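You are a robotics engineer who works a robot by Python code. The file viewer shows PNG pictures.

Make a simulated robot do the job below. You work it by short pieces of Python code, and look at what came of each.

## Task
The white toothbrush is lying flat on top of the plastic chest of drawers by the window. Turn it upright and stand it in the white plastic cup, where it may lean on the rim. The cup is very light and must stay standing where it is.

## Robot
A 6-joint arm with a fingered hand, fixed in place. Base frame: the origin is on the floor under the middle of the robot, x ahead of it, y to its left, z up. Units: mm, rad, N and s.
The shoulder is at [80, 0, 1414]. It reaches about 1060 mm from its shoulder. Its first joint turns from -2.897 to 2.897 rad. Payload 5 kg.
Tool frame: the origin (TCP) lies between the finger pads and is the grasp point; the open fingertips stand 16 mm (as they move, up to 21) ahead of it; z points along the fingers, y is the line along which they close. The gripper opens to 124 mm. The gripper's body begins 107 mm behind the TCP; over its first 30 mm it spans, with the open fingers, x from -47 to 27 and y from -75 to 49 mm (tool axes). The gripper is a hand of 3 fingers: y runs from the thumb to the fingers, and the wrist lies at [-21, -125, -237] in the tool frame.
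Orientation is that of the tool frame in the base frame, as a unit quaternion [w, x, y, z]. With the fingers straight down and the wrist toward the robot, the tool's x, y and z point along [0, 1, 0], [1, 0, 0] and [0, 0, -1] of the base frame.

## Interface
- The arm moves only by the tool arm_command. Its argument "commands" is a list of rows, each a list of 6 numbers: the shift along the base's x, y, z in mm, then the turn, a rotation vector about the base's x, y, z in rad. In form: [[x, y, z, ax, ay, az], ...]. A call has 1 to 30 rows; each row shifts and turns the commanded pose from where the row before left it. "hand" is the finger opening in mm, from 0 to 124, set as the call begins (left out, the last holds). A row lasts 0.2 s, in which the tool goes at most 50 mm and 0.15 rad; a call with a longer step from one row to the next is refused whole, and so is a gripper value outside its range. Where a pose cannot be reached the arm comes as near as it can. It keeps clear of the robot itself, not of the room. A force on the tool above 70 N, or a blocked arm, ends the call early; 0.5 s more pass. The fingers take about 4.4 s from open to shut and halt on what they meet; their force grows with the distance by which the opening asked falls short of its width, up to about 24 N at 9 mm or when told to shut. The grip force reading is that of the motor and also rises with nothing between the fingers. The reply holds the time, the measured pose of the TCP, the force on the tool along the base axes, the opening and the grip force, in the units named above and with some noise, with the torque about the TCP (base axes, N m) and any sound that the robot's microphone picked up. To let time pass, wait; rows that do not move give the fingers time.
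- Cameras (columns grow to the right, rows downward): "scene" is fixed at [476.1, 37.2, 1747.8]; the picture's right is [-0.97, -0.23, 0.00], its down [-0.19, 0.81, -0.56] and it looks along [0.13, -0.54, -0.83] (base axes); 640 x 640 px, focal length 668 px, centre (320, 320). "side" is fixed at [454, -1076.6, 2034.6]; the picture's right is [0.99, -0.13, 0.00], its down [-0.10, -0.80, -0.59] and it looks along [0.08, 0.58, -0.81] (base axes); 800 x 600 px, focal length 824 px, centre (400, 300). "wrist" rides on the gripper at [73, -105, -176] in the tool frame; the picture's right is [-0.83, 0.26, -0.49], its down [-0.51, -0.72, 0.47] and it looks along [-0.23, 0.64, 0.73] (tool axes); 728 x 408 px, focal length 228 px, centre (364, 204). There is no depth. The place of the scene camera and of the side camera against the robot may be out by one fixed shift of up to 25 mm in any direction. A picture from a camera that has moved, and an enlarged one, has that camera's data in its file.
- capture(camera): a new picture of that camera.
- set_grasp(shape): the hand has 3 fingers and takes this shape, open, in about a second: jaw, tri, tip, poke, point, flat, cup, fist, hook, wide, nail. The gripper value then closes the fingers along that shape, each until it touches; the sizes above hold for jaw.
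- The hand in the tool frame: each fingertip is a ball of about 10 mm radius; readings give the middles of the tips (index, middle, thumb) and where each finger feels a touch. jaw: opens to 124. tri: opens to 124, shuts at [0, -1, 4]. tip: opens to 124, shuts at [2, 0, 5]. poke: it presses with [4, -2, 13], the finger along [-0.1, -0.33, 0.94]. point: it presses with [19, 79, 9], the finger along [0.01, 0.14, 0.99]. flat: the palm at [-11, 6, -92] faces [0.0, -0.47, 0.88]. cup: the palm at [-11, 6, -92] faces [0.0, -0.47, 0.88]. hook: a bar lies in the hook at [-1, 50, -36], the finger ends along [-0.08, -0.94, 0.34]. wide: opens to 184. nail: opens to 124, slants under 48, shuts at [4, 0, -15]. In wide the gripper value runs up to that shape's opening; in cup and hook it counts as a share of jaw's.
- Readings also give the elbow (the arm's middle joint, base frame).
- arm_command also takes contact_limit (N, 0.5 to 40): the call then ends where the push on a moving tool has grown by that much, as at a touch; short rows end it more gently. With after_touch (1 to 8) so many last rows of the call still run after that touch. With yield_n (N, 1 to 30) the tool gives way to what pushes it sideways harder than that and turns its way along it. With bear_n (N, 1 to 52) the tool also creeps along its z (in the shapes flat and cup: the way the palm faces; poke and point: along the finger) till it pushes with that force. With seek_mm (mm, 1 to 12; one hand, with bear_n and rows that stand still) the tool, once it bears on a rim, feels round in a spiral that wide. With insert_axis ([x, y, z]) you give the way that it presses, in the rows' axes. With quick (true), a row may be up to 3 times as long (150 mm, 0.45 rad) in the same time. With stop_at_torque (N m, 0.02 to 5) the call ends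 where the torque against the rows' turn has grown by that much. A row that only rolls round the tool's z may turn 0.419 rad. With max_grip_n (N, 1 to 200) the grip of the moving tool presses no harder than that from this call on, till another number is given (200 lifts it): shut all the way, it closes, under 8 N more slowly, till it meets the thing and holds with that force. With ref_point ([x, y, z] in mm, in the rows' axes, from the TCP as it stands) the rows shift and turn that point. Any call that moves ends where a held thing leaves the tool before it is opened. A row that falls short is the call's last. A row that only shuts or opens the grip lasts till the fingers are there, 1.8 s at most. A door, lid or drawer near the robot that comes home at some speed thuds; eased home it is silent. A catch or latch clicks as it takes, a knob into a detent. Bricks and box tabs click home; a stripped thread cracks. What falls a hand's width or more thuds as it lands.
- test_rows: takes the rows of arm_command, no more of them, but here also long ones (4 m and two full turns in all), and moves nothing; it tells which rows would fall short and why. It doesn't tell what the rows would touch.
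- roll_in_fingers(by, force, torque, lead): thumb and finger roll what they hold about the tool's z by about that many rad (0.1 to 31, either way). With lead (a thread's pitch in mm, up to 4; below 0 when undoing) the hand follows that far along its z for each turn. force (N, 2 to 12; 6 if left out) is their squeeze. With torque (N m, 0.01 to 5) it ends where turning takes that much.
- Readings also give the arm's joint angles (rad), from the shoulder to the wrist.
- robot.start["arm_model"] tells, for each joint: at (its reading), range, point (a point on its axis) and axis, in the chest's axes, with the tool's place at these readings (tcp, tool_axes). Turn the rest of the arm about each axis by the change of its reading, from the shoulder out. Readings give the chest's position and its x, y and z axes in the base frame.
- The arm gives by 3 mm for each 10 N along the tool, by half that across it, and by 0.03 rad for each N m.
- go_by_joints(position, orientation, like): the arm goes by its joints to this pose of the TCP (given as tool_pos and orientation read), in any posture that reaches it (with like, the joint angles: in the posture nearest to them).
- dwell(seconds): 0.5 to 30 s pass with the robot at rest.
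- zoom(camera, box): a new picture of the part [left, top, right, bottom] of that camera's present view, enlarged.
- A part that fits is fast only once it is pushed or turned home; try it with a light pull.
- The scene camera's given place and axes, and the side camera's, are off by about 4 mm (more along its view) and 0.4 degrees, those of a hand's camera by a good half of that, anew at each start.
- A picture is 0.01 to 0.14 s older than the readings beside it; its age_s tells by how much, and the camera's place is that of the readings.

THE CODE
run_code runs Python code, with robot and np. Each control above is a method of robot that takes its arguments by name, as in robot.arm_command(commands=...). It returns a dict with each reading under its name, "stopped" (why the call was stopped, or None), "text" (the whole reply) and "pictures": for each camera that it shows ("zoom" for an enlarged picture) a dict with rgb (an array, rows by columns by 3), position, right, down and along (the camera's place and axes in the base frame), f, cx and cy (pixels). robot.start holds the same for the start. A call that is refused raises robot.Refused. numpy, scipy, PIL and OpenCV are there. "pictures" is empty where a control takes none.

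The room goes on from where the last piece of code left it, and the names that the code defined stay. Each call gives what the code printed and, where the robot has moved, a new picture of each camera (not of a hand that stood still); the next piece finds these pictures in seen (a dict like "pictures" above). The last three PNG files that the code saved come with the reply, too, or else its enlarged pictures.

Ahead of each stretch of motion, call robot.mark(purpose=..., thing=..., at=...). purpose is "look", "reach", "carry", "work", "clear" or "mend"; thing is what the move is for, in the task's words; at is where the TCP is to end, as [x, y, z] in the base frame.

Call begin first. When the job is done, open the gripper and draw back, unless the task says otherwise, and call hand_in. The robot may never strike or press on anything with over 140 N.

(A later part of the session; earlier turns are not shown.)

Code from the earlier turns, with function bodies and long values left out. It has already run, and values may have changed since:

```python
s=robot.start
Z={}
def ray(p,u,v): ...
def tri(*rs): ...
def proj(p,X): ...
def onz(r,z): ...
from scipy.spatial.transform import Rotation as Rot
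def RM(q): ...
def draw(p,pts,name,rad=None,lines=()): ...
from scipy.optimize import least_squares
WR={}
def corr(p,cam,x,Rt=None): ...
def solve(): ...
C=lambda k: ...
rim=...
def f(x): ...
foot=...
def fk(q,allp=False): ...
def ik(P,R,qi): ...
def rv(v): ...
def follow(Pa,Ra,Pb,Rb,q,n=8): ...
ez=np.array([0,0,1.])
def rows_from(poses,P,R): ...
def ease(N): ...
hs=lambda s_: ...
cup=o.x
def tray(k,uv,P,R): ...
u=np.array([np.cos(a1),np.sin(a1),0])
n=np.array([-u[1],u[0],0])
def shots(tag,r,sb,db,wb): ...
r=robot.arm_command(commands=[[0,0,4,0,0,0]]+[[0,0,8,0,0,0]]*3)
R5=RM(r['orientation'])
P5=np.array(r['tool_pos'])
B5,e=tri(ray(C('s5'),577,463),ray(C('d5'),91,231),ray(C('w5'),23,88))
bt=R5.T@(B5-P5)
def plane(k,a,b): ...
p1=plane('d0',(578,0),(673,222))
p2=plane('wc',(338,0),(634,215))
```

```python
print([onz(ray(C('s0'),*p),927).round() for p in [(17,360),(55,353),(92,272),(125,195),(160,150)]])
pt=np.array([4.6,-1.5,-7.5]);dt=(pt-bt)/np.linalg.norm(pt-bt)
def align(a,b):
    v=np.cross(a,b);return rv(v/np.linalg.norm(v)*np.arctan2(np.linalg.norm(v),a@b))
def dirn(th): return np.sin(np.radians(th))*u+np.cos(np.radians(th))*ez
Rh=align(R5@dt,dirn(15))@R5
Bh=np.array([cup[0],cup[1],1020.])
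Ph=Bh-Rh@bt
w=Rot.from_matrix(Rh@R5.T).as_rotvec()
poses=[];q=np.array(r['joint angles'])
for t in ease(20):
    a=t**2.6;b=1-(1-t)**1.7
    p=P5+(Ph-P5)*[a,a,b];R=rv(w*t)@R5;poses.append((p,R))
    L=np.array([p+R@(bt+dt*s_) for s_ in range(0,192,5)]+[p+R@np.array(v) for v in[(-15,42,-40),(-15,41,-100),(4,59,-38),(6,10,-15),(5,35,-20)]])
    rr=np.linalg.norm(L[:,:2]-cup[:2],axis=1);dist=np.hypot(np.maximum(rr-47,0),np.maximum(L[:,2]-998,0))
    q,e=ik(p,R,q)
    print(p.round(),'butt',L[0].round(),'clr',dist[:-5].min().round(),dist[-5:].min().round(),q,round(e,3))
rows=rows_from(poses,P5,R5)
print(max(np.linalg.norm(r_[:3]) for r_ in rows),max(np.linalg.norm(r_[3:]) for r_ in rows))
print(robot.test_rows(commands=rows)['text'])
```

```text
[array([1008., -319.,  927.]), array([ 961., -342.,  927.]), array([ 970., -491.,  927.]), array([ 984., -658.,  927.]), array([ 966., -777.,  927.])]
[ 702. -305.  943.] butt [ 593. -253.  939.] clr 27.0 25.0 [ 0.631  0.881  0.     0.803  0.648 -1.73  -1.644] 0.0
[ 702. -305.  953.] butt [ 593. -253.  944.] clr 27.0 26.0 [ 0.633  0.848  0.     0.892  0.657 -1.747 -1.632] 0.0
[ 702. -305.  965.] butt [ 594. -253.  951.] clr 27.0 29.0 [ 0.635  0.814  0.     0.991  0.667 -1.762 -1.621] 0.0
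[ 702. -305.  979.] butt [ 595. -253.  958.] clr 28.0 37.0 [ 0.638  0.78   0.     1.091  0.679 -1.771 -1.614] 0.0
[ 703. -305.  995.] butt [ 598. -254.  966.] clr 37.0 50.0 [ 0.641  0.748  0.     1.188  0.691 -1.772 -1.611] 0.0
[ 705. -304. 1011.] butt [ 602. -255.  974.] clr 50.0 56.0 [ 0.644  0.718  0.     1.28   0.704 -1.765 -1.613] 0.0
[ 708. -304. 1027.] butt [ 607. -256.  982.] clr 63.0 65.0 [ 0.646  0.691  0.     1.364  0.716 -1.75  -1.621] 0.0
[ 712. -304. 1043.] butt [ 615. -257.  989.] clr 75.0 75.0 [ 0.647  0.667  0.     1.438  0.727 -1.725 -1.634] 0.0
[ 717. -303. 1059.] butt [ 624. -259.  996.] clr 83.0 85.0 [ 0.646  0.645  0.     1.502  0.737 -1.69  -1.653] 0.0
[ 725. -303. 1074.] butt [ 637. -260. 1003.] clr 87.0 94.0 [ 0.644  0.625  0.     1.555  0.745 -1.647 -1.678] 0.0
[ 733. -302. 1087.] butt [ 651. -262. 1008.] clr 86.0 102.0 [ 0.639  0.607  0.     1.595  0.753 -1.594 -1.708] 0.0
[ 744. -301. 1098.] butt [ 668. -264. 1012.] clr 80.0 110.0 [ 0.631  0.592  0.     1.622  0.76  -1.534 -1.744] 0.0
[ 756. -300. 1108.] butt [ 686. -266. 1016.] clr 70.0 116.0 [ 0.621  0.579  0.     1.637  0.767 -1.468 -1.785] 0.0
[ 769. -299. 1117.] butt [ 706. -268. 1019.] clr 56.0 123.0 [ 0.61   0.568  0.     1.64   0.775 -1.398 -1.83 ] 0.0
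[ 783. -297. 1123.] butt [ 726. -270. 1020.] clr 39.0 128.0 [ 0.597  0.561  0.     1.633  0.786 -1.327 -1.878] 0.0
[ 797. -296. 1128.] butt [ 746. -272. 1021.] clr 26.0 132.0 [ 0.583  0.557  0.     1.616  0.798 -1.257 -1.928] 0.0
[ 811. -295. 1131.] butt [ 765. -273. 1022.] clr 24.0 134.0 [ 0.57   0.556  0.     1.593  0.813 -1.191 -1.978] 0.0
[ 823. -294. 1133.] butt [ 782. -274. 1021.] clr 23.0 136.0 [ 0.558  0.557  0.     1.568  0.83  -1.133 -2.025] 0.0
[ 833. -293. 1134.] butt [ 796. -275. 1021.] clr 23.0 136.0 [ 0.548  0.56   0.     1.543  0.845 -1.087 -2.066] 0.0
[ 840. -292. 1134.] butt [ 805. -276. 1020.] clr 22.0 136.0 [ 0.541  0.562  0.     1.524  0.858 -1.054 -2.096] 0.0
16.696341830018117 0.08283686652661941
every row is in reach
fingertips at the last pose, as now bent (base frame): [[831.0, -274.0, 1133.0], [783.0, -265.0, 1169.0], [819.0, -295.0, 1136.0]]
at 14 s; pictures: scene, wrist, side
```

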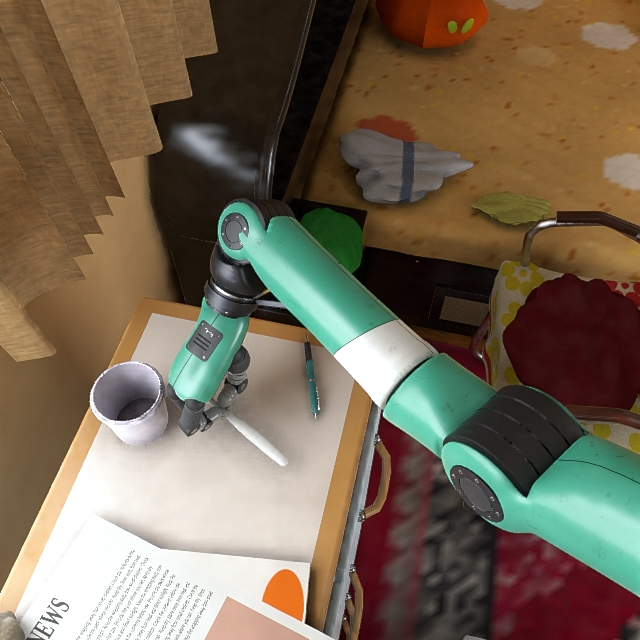

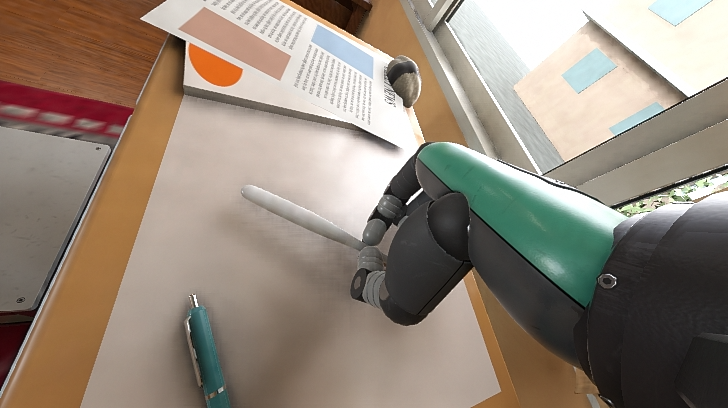

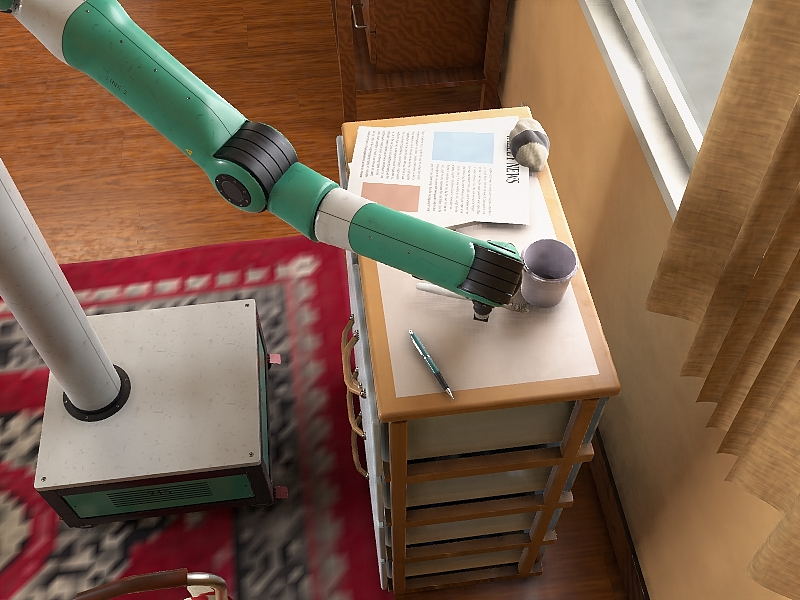

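```python
r=robot.arm_command(commands=rows);print(r['text'])
shots('6',r,[0,260,200,460],[440,140,680,320],[200,150,470,302])
```

```text
time_s: 18.2
tool_pos: [840.6, -289.9, 1132.9]
orientation: [0.563, 0.197, 0.793, -0.123]
ft_force: [0.0, 0.2, 0.4]
moment: [-0.01, 0.03, 0.02]
width: 2.3
gripper_force: 6.4
shape: nail
fingertips: [[6.2, 10.2, -15.0], [-12.9, -3.1, -70.3], [2.9, -12.6, -16.3]]
touch: [[4.5, 2.6, -9.3], -, [4.0, -6.1, -9.2]]
joint angles: [0.539, 0.557, 0.0, 1.517, 0.864, -1.049, -2.1]
elbow: [295.6, -134.9, 1081.6]
joints allow a turn about the tool's z of: [1.222, -1.571]
chest position: [-0.1, 0.2, 1418.3]
chest axes: [[1.0, -0.0004, 0.0], [0.0004, 1.0, 0.0], [0.0, 0.0, 1.0]]
at 18 s; pictures: scene, wrist, side, 051_zoom.png, 052_zoom.png, 053_zoom.png
```

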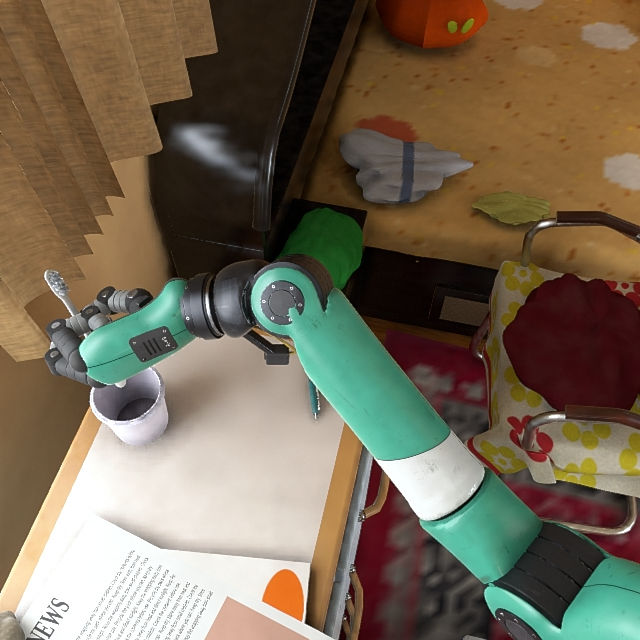

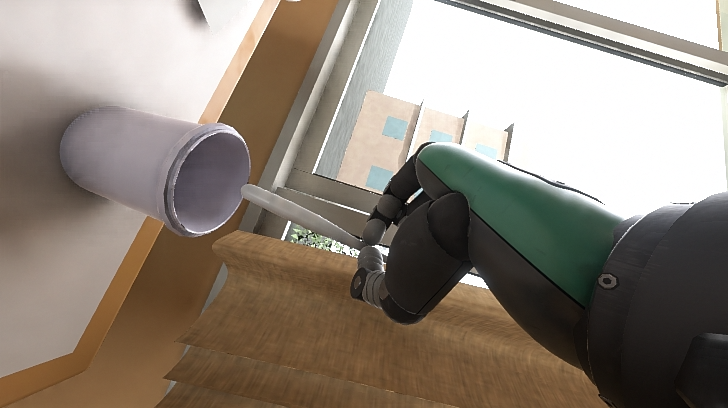

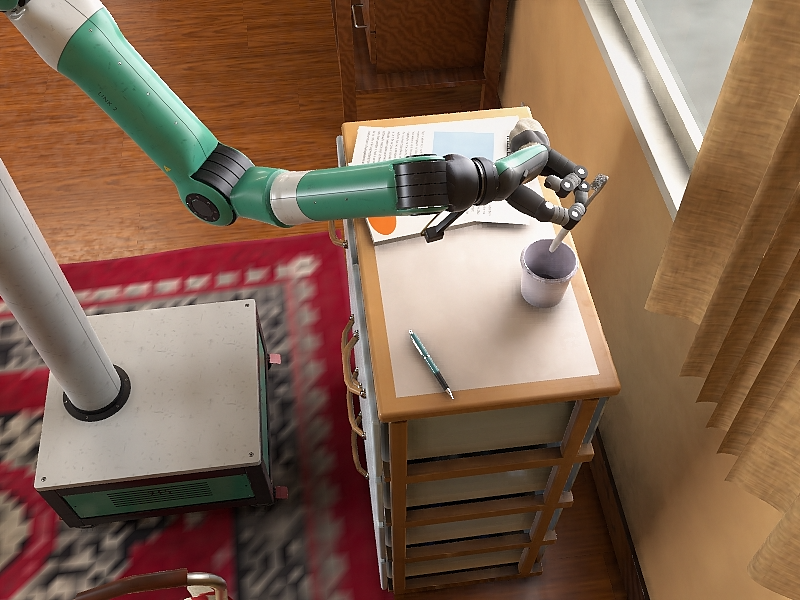

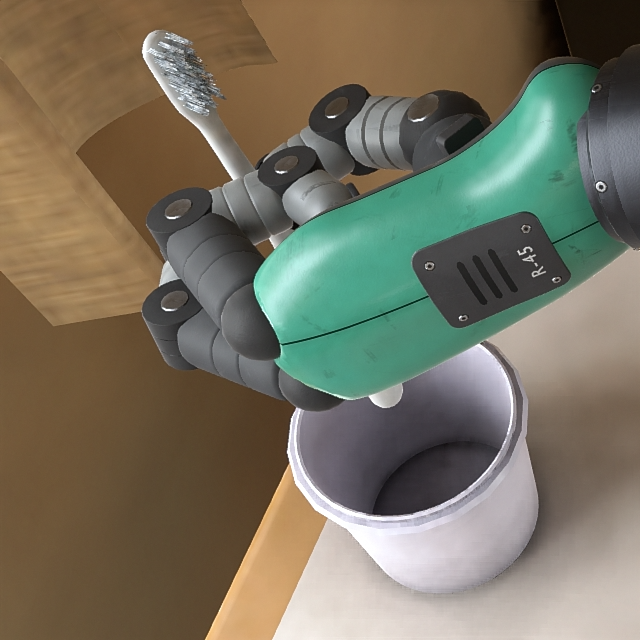

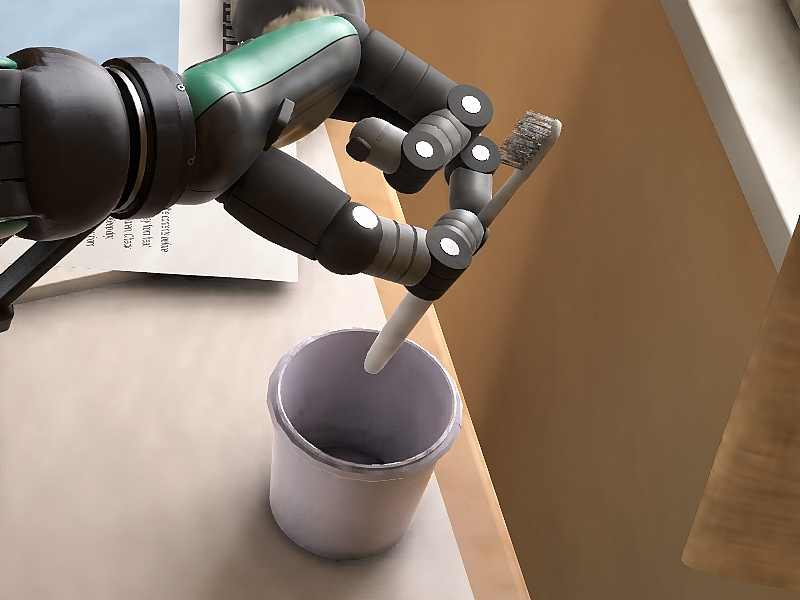

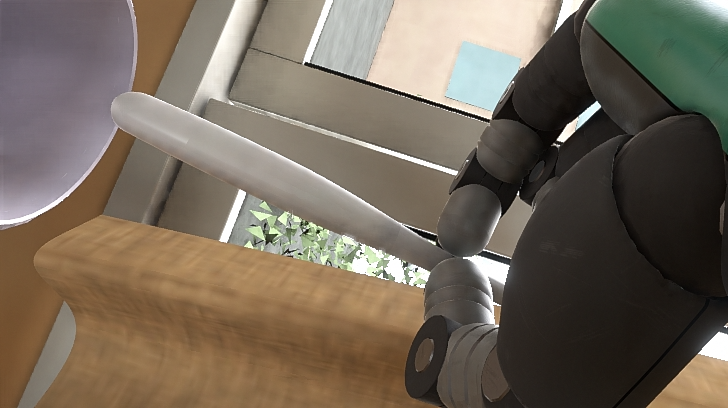

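```python
R6=RM(r['orientation']);P6=np.array(r['tool_pos'])
B6,e=tri(ray(C('s6'),390,403),ray(C('d6'),369,373),ray(C('w6'),112,106));bt=R6.T@(B6-P6);print('butt',B6,e,bt)
H6,e=tri(ray(C('s6'),150,35),ray(C('d6'),559,121));ht=R6.T@(H6-P6);print('head',H6,e,ht,np.linalg.norm(H6-B6))
d6=(H6-B6)/np.linalg.norm(H6-B6);print(d6,np.degrees(np.arccos(d6[2])),d6@u,d6@n,R6.T@d6,dt)
fl={'sc':[(243,405),(262,358),(300,317),(360,287),(420,278),(470,292)],'dc':[(335,316),(370,312),(410,320),(448,340)],'s6':[(376,500),(392,472),(425,451),(460,441),(495,447)],'d6':[(325,448),(345,446),(368,452),(383,462)]}
o=least_squares(lambda x:[np.linalg.norm(onz(ray(C(k),*uv),x[1])[:2]-cup[:2])-x[0] for k in fl for uv in fl[k]],[34,917]);print('floor',o.x,o.fun.round(1))
for z in(914,916,918,920,922):
    print(z,[round(float(np.mean([np.linalg.norm(onz(ray(C(k),*uv),z)[:2]-cup[:2]) for uv in fl[k]])),1) for k in fl])
o=least_squares(lambda x:[np.linalg.norm(onz(ray(C(k),*uv),914.3)[:2]-x[:2])-x[2] for k in foot for uv in foot[k]],[800,-280,35]);print('foot',o.x)
Z['wc6']=robot.zoom(camera='wrist',box=[30,95,300,247])['pictures']['zoom'];WR['wc6']=R6
th=np.linspace(0,2*np.pi,60)
circ=lambda rr,z:np.c_[cup[0]+rr*np.cos(th),cup[1]+rr*np.sin(th),np.full(60,z)]
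for k,nm in(('wc6','a.png'),('sc','b.png'),('dc','c.png')): draw(C(k),[B6],nm,lines=[circ(42.1,998),circ(35.5,914.3)])
```

```text
butt [ 805.311 -273.425 1016.775] [1.0, 2.0, 1.3] [122.384  -4.326   2.299]
head [ 850.641 -297.742 1203.144] [0.0, 0.0] [-70.402  -0.588 -11.826] 193.33855306397302
[ 0.234 -0.126  0.964] 15.430080134949614 0.2660355706440409 -0.0037662389271522767 [-0.997  0.019 -0.073] [-0.997  0.018 -0.074]
floor [ 35.106 913.459] [-0.5  0.   0.2 -0.   0.5 -0.1 -0.7  0.  -0.1 -0.5 -0.   0.9 -0.1  0.4
 -0.  -0.6  0.7  0.6 -0.6]
914 [34.9, 34.4, 35.1, 34.7]
916 [33.9, 32.9, 34.1, 33.2]
918 [33.0, 31.4, 33.1, 31.8]
920 [32.0, 30.0, 32.1, 30.3]
922 [31.1, 28.5, 31.2, 28.8]
foot [ 804.769 -275.996   36.37 ]
at 18 s; pictures: a.png, b.png, c.png
```

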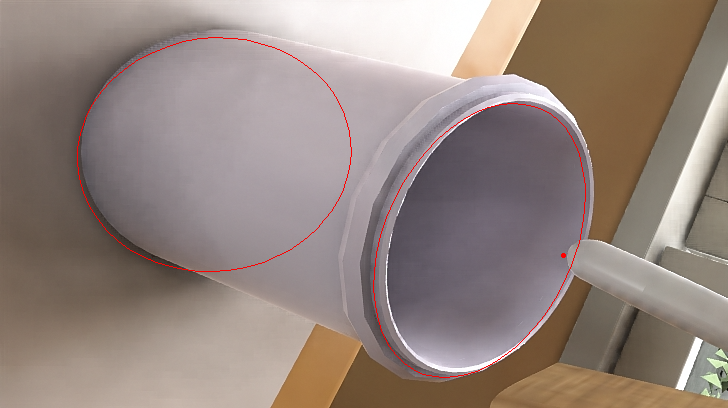

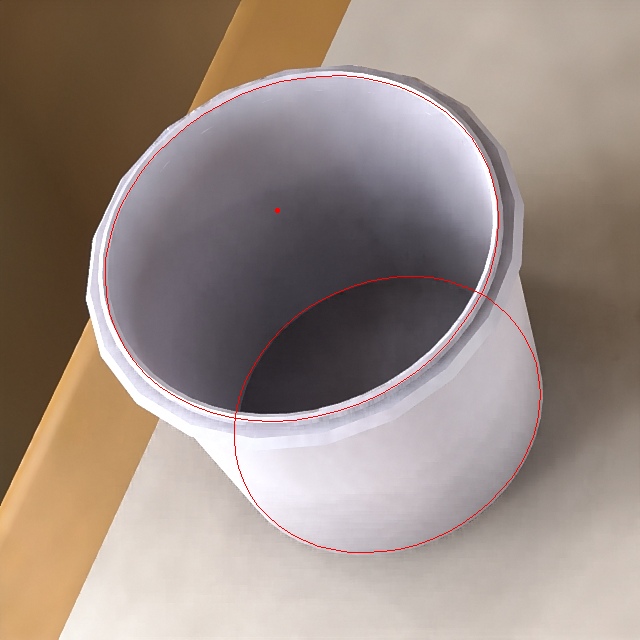

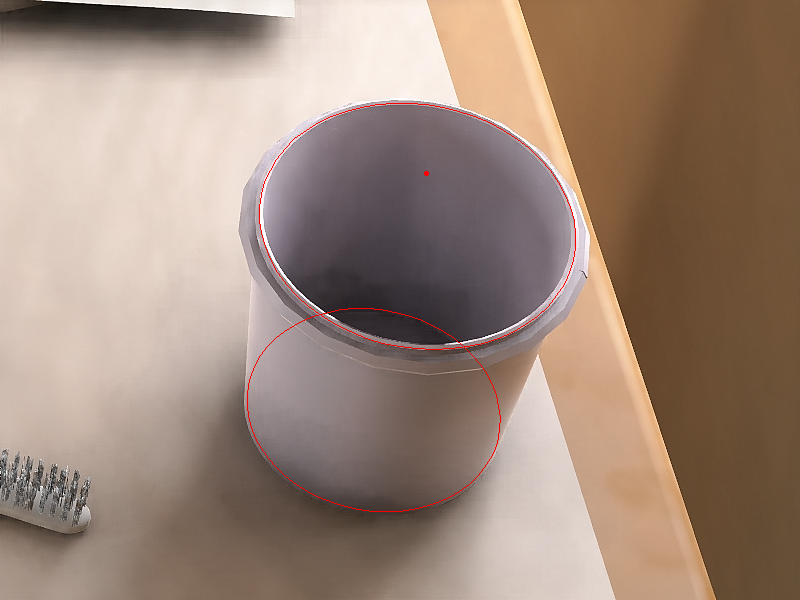

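```python
rim['wc6']=[(385,270),(398,200),(440,135),(510,101),(565,122),(591,190),(578,255),(520,340),(455,373),(405,345)]
o=least_squares(f,[800,-280,1000,40]);print('rim',o.x,np.abs(o.fun).max());cup=o.x
bt=np.array([121.5,-3.9,1.7]);dt=np.array([-0.997,0.0185,-0.0735]);dt/=np.linalg.norm(dt)
Rf=align(R6@dt,dirn(24))@R6
Bf=np.array([cup[0],cup[1],925.])-4*u
w=Rot.from_matrix(Rf@R6.T).as_rotvec();Bs=P6+R6@bt
poses=[]
for t in ease(12):
    R=rv(w*t)@R6;poses.append((Bs+(Bf-Bs)*t-R@bt,R))
rows=rows_from(poses,P6,R6)
robot.mark(purpose='carry',thing='white toothbrush',at=[float(v) for v in poses[-1][0]-[0,0,8]])
r=robot.arm_command(commands=rows);print(r['text'],poses[-1][0])
shots('7',r,[10,300,190,480],[485,200,645,320],[170,130,470,298])
```

```text
rim [ 805.327 -275.21   998.14    42.041] 2.79603393666995
time_s: 21.0
tool_pos: [852.6, -297.7, 1034.7]
orientation: [0.502, 0.206, 0.833, -0.112]
ft_force: [-1.0, -0.1, -0.3]
moment: [-0.03, -0.02, 0.01]
width: 2.3
gripper_force: 6.2
shape: nail
fingertips: [[6.2, 10.2, -15.0], [-12.9, -3.1, -70.3], [2.9, -12.6, -16.3]]
touch: [[4.1, 2.6, -8.7], -, [3.8, -5.7, -9.4]]
joint angles: [0.538, 0.583, 0.0, 1.283, 0.878, -1.012, -2.157]
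elbow: [301.7, -132.8, 1090.4]
joints allow a turn about the tool's z of: [1.222, -1.571]
chest position: [-0.1, 0.3, 1418.3]
chest axes: [[1.0, -0.0004, 0.0], [0.0004, 1.0, 0.0], [0.0, 0.0, 1.0]] [ 852.26  -297.534 1032.925]
at 21 s; pictures: scene, wrist, side, 057_zoom.png, 058_zoom.png, 059_zoom.png
```

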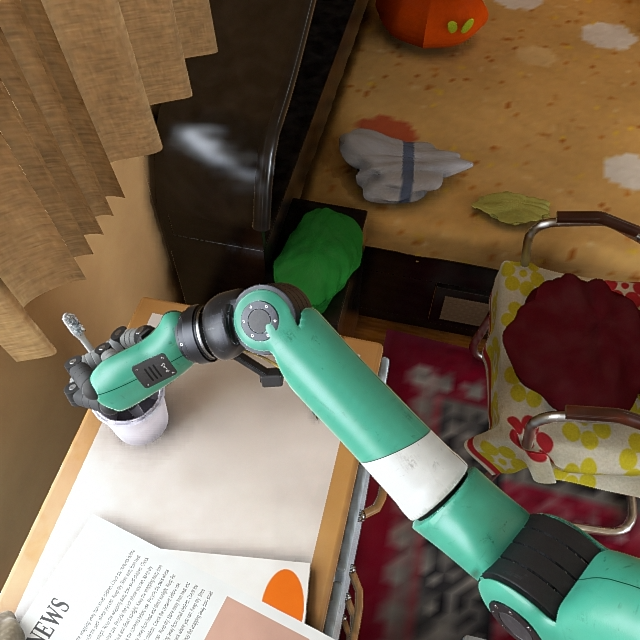

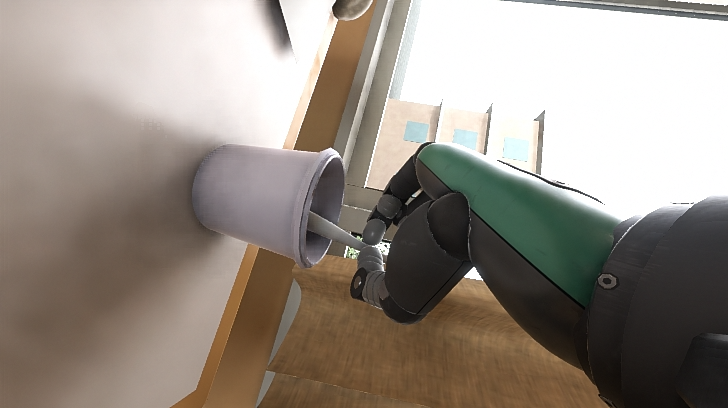

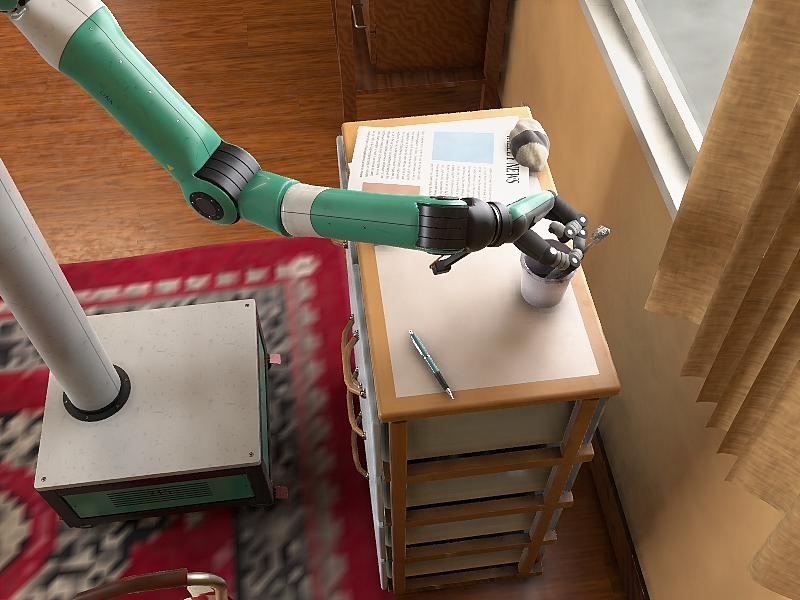

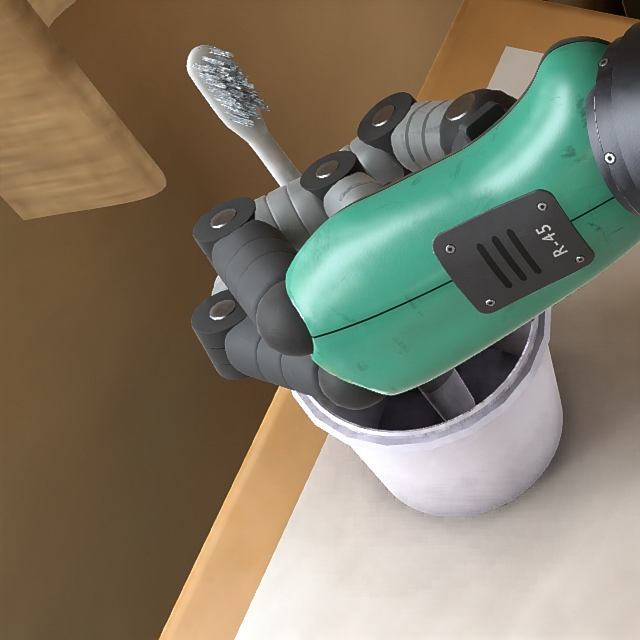

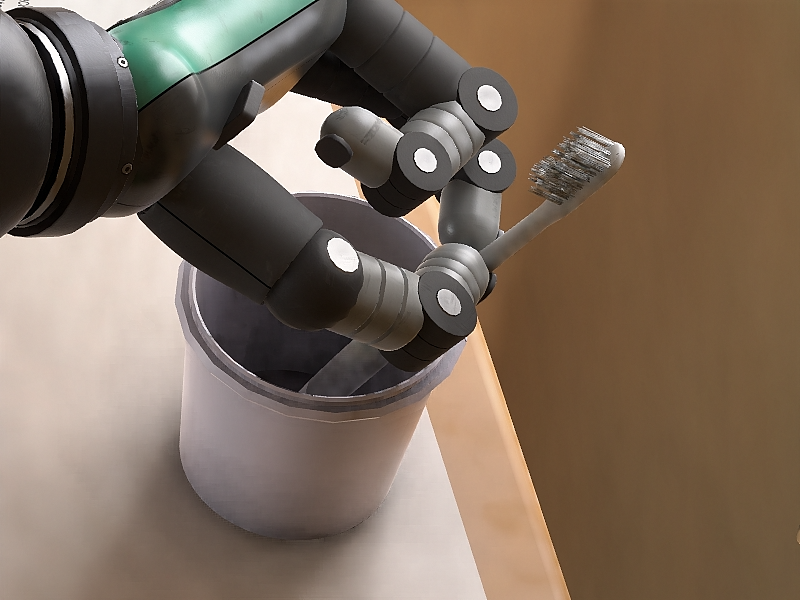

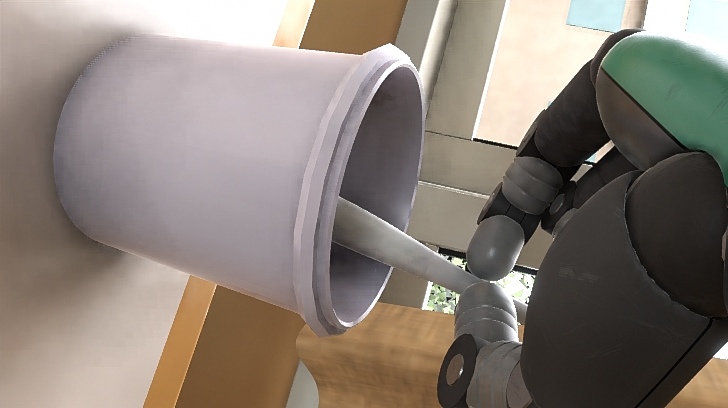

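```python
def state(r):
    R=RM(r['orientation']);P=np.array(r['tool_pos']);b=P+R@bt;d=R@dt;c=np.array([*cup[:2],0]);m=b+d*(999-b[2])/d[2]
    print('butt',b,(b-c)@u,(b-c)@n,'at rim',(m-c)@u,(m-c)@n,'lean',np.degrees(np.arccos(d[2])));return b
b=state(r)
H7,e=tri(ray(C('s7'),196,49),ray(C('d7'),623,146));print(RM(r['orientation']).T@(H7-r['tool_pos']),e,ht)
dz=b[2]-915.5
rows=[[0,0,-3,0,0,0],[0,0,-2,0,0,0]]+[[0,0,-float(dz-5)/7,0,0,0]]*7
r=robot.arm_command(commands=rows,contact_limit=1.2);print(r['text']);state(r)
shots('8',r,[10,300,190,480],[485,200,645,320],[170,130,470,298])
```

```text
butt [ 802.153 -273.828  926.693] -3.4532406188233638 -0.23389935908623827 at rim 28.60150975906229 -0.05689078354788822 lean 23.908595953077384
[-69.256  -1.164 -11.997] [0.5, 0.5] [-70.402  -0.588 -11.826]
time_s: 23.2
tool_pos: [852.5, -297.9, 1024.8]
orientation: [0.501, 0.205, 0.833, -0.112]
ft_force: [0.2, -0.1, 0.3]
moment: [0.01, 0.01, 0.0]
width: 2.3
gripper_force: 5.8
shape: nail
fingertips: [[6.2, 10.2, -15.0], [-12.9, -3.1, -70.3], [2.9, -12.6, -16.3]]
touch: [[4.4, 2.8, -9.4], -, [3.8, -5.9, -8.5]]
joint angles: [0.538, 0.579, 0.0, 1.262, 0.888, -1.0, -2.176]
elbow: [301.2, -134.3, 1090.0]
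joints allow a turn about the tool's z of: [1.222, -1.571]
chest position: [-0.1, 0.2, 1418.3]
chest axes: [[1.0, -0.0004, 0.0], [0.0004, 1.0, 0.0], [0.0, 0.0, 1.0]]
stopped in row 8: the force on the tool changed by as much as was asked; the commanded pose now lies on the row's line, as far along as the tool got
butt [ 801.815 -274.165  916.874] -3.5986261304192024 -0.6886293117614493 at rim 32.94674130302099 -0.32023884621322474 lean 23.989734949444898
at 23 s; pictures: scene, wrist, side, 062_zoom.png, 063_zoom.png, 064_zoom.png
```

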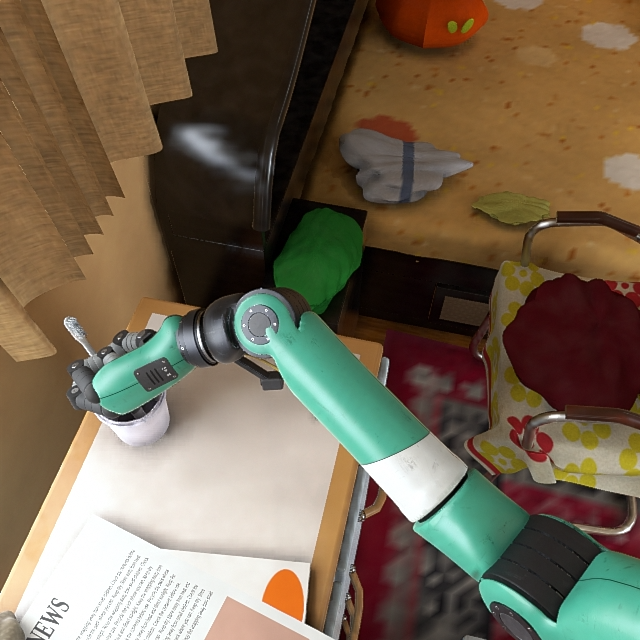

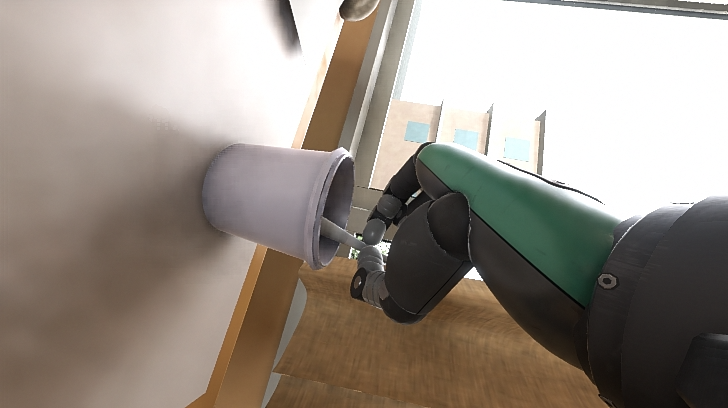

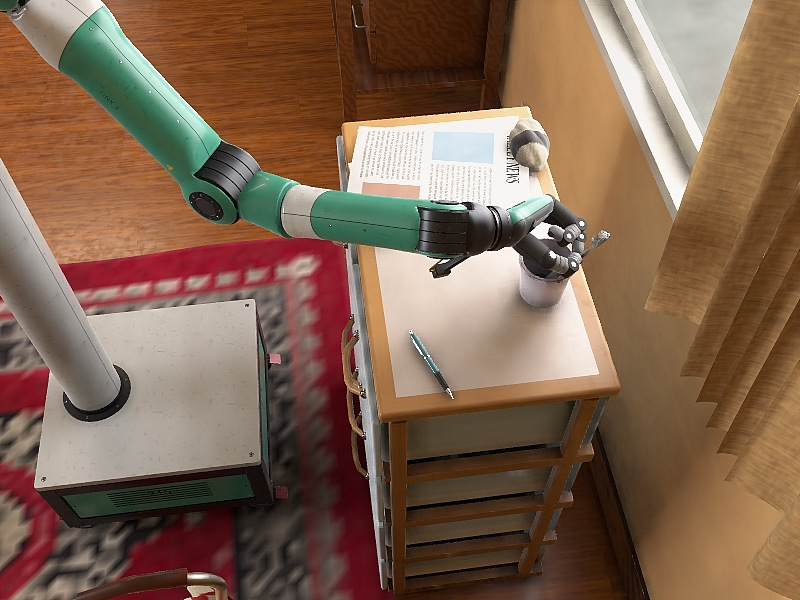

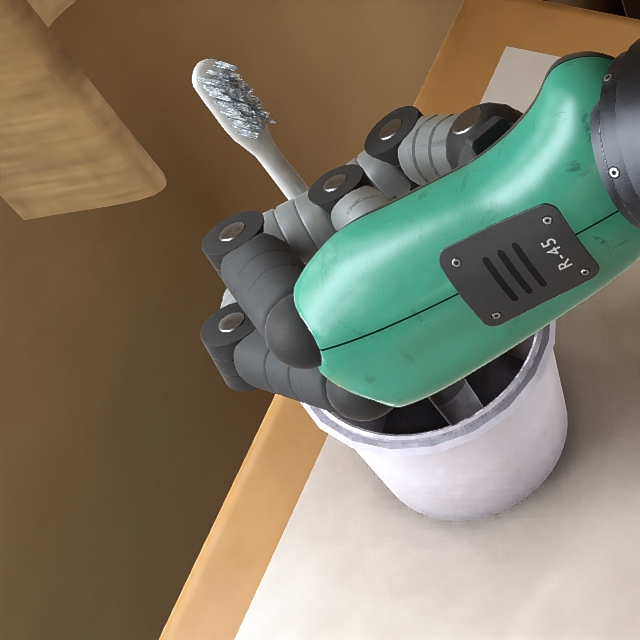

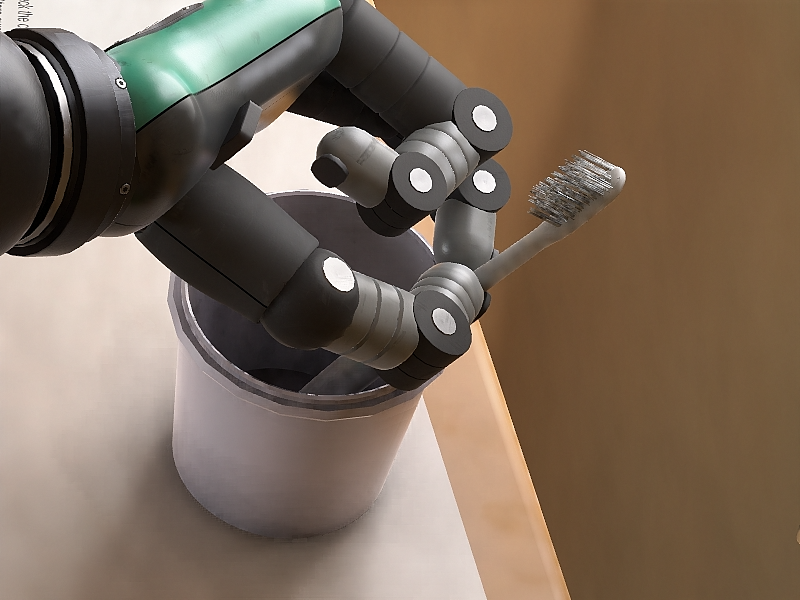

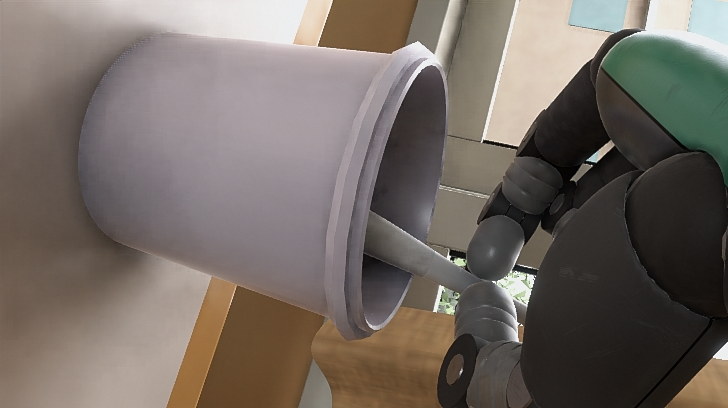

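```python
R8=RM(r['orientation']);P8=np.array(r['tool_pos'])
Pe=P8-R8[:,2]*130+[0,0,25]
robot.mark(purpose='clear',thing='white toothbrush',at=[float(v) for v in Pe])
r=robot.arm_command(commands=[[0]*6]*4,hand=28);print(r['text'])
shots('9',r,[10,300,190,480],[485,200,645,320],[170,130,470,298])
```

```text
time_s: 24.9
tool_pos: [852.6, -297.9, 1025.0]
orientation: [0.501, 0.205, 0.833, -0.112]
ft_force: [0.1, 0.9, -0.5]
mean force: [-0.06, -0.13, 0.1]
moment: [0.02, 0.01, 0.0]
width: 27.8
gripper_force: 0.1
shape: nail
fingertips: [[3.9, 24.2, -14.9], [-13.4, -4.0, -56.2], [2.7, -25.1, -16.2]]
joint angles: [0.538, 0.579, 0.0, 1.262, 0.888, -1.0, -2.178]
elbow: [301.2, -134.3, 1090.0]
joints allow a turn about the tool's z of: [1.222, -1.571]
chest position: [-0.1, 0.2, 1418.3]
chest axes: [[1.0, -0.0004, 0.0], [0.0004, 1.0, 0.0], [0.0, 0.0, 1.0]]
at 25 s; pictures: scene, wrist, side, 067_zoom.png, 068_zoom.png, 069_zoom.png
```

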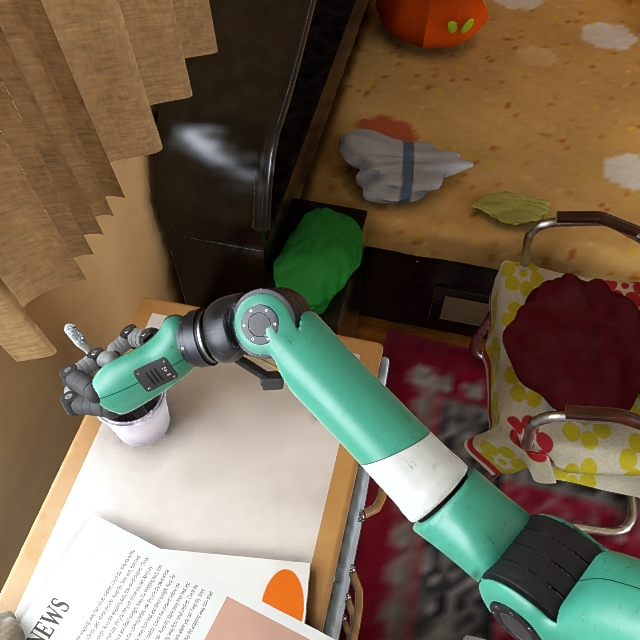

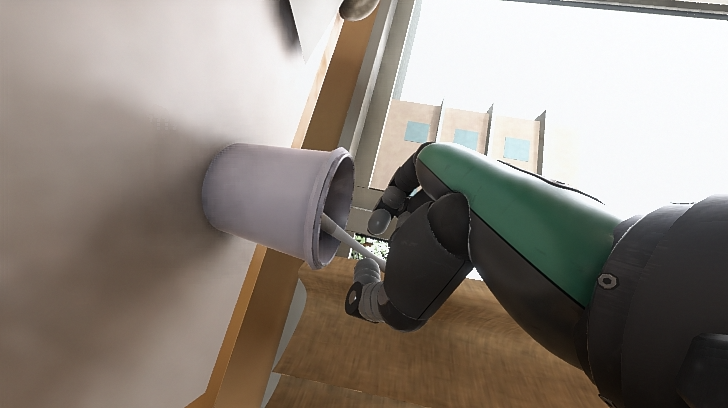

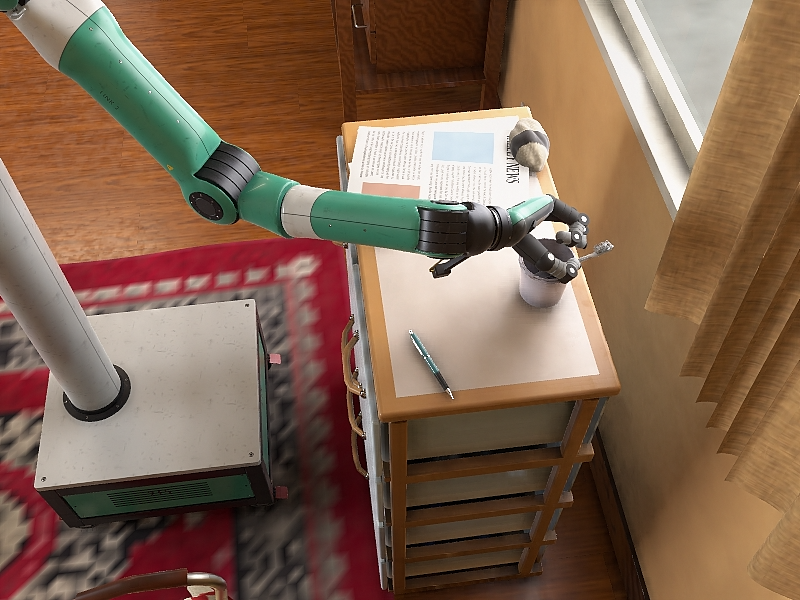

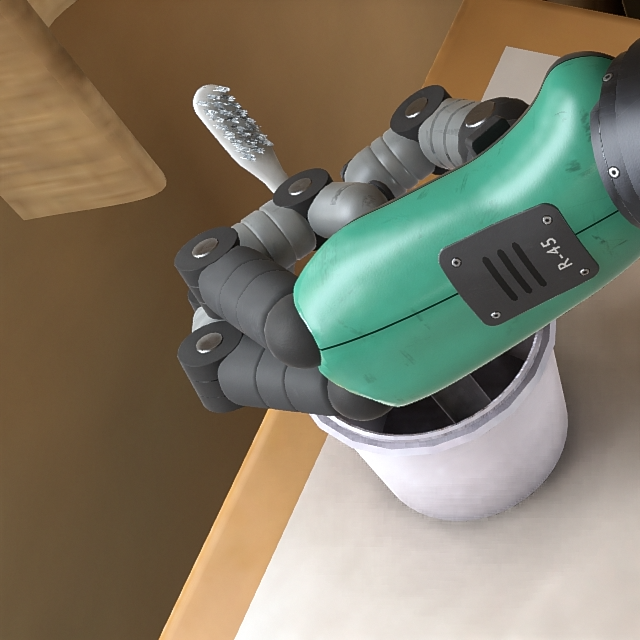

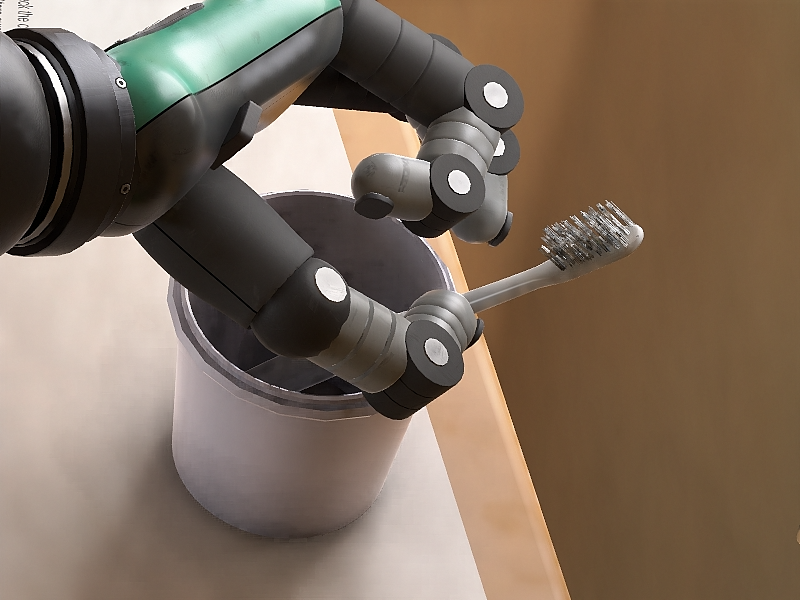

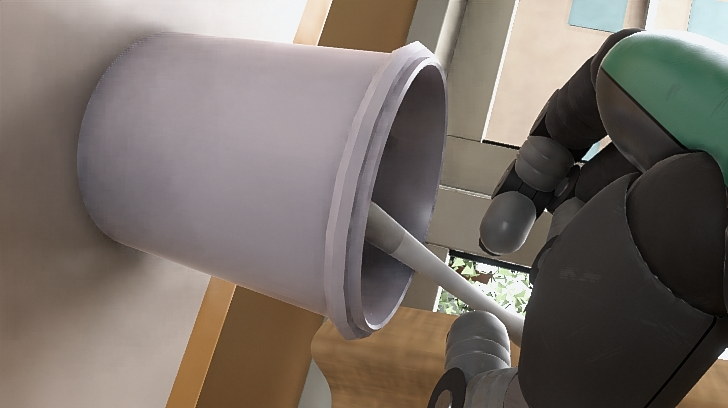

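```python
poses=[(P8+(Pe-P8)*t,R8) for t in ease(9)]
r=robot.arm_command(commands=rows_from(poses,P8,R8),hand=46);print(r['text'])
Z['sF']=robot.zoom(camera='scene',box=[40,310,190,460])['pictures']['zoom']
Z['dF']=robot.zoom(camera='side',box=[490,215,630,320])['pictures']['zoom']
```

```text
time_s: 27.2
tool_pos: [749.0, -246.9, 1112.1]
orientation: [0.501, 0.205, 0.833, -0.112]
ft_force: [0.3, 0.1, -0.5]
moment: [-0.02, -0.03, -0.05]
width: 45.4
gripper_force: 0.0
shape: nail
fingertips: [[3.0, 32.2, -15.2], [-13.4, -4.0, -56.2], [2.5, -34.1, -16.2]]
joint angles: [0.555, 0.389, 0.0, 1.831, 0.77, -1.267, -1.883]
elbow: [243.3, -102.0, 1045.9]
joints allow a turn about the tool's z of: [1.222, -1.571]
chest position: [0.0, 0.2, 1418.3]
chest axes: [[1.0, -0.0004, -0.0001], [0.0004, 1.0, 0.0001], [0.0001, -0.0001, 1.0]]
at 27 s; pictures: scene, wrist, side, 072_zoom.png, 073_zoom.png
```

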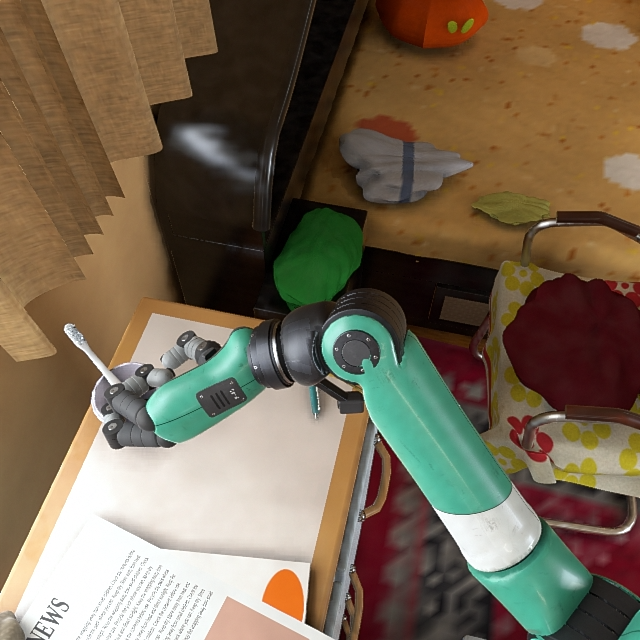

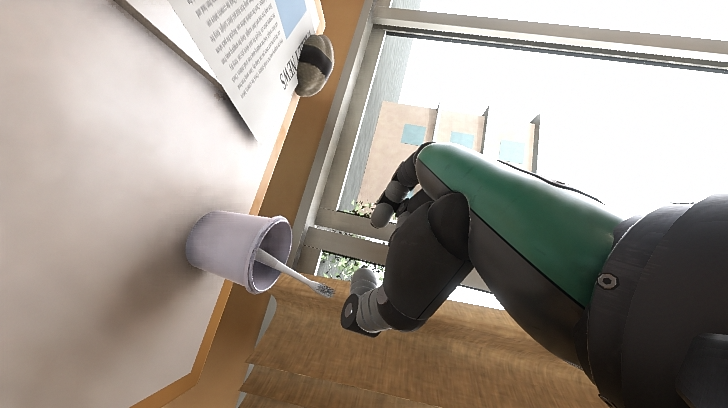

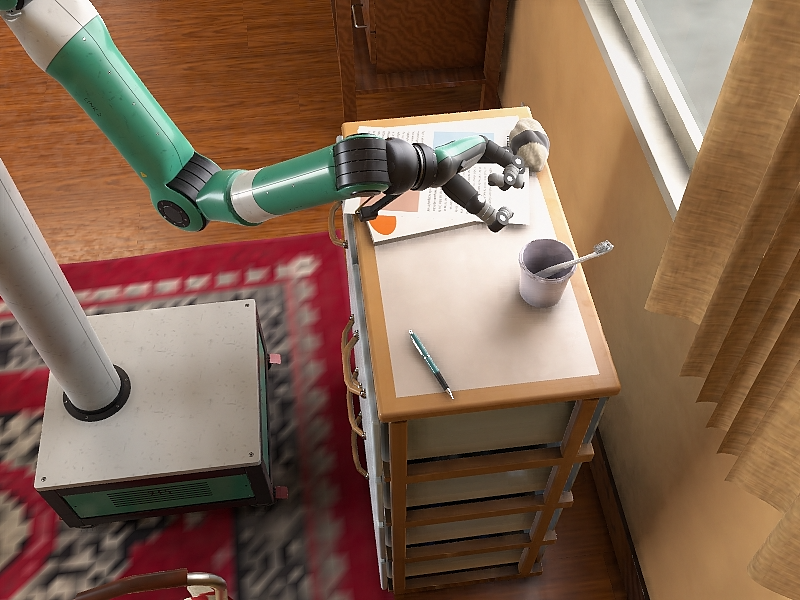

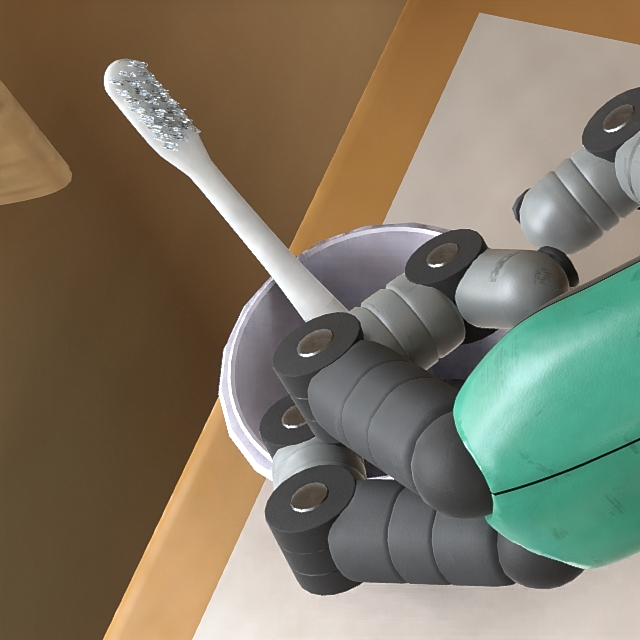

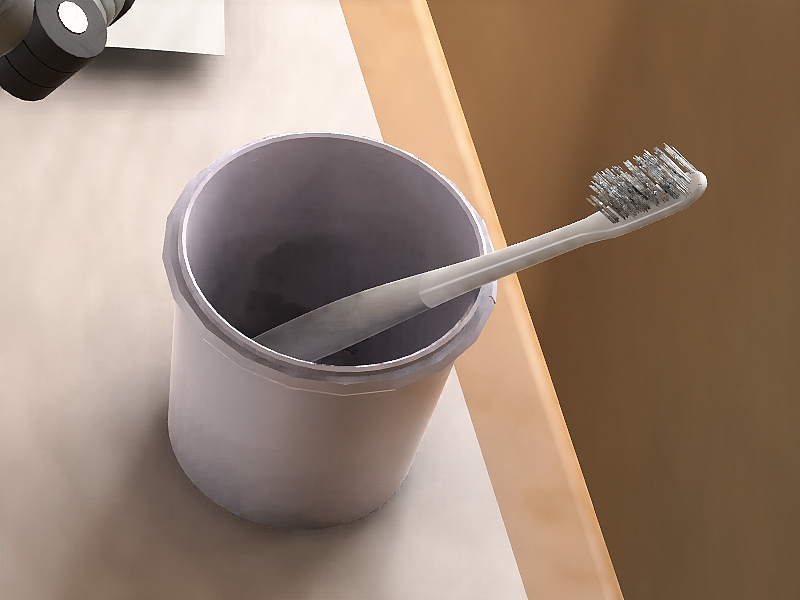

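```python
HF,e=tri(ray(C('sF'),112,64),ray(C('dF'),705,179));H9,_=tri(ray(C('s9'),200,88),ray(C('d9'),643,233));print(HF,e,H9)
pa=plane('sF',(207,180),(322,309));pb=plane('dF',(585,231),(290,350))
d=np.cross(pa[0],pb[0]);d/=np.linalg.norm(d);d*=np.sign(d[2]);bb=HF-d*191
print('lean',np.degrees(np.arccos(d[2])),'butt',bb)
rp=[(320,134),(250,147),(200,190),(183,245),(205,305),(270,354),(350,369),(420,353),(470,310),(482,245),(455,190),(390,148)]
o=least_squares(lambda x:[np.linalg.norm(onz(ray(C('dF'),*uv),cup[2])[:2]-x[:2])-x[2] for uv in rp],[805,-275,42])
o0=least_squares(lambda x:[np.linalg.norm(onz(ray(C('dc'),*uv),cup[2])[:2]-x[:2])-x[2] for uv in rim['dc']],[805,-275,42])
print(o.x,o0.x,'shift',np.linalg.norm(o.x[:2]-o0.x[:2]),'butt from centre',np.linalg.norm(bb[:2]-o.x[:2]))
```

```text
[ 883.564 -314.955 1065.822] [0.0, 0.0] [ 883.823 -315.381 1065.643]
lean 40.996851723315984 butt [ 769.647 -262.773  921.666]
[ 802.833 -274.091   41.98 ] [ 805.02  -275.064   41.953] shift 2.393304012298776 butt from centre 35.06254162655584
at 27 s; pictures: none, as the robot has not moved
```

Request:
hand_in()

```text
Handed in.
```

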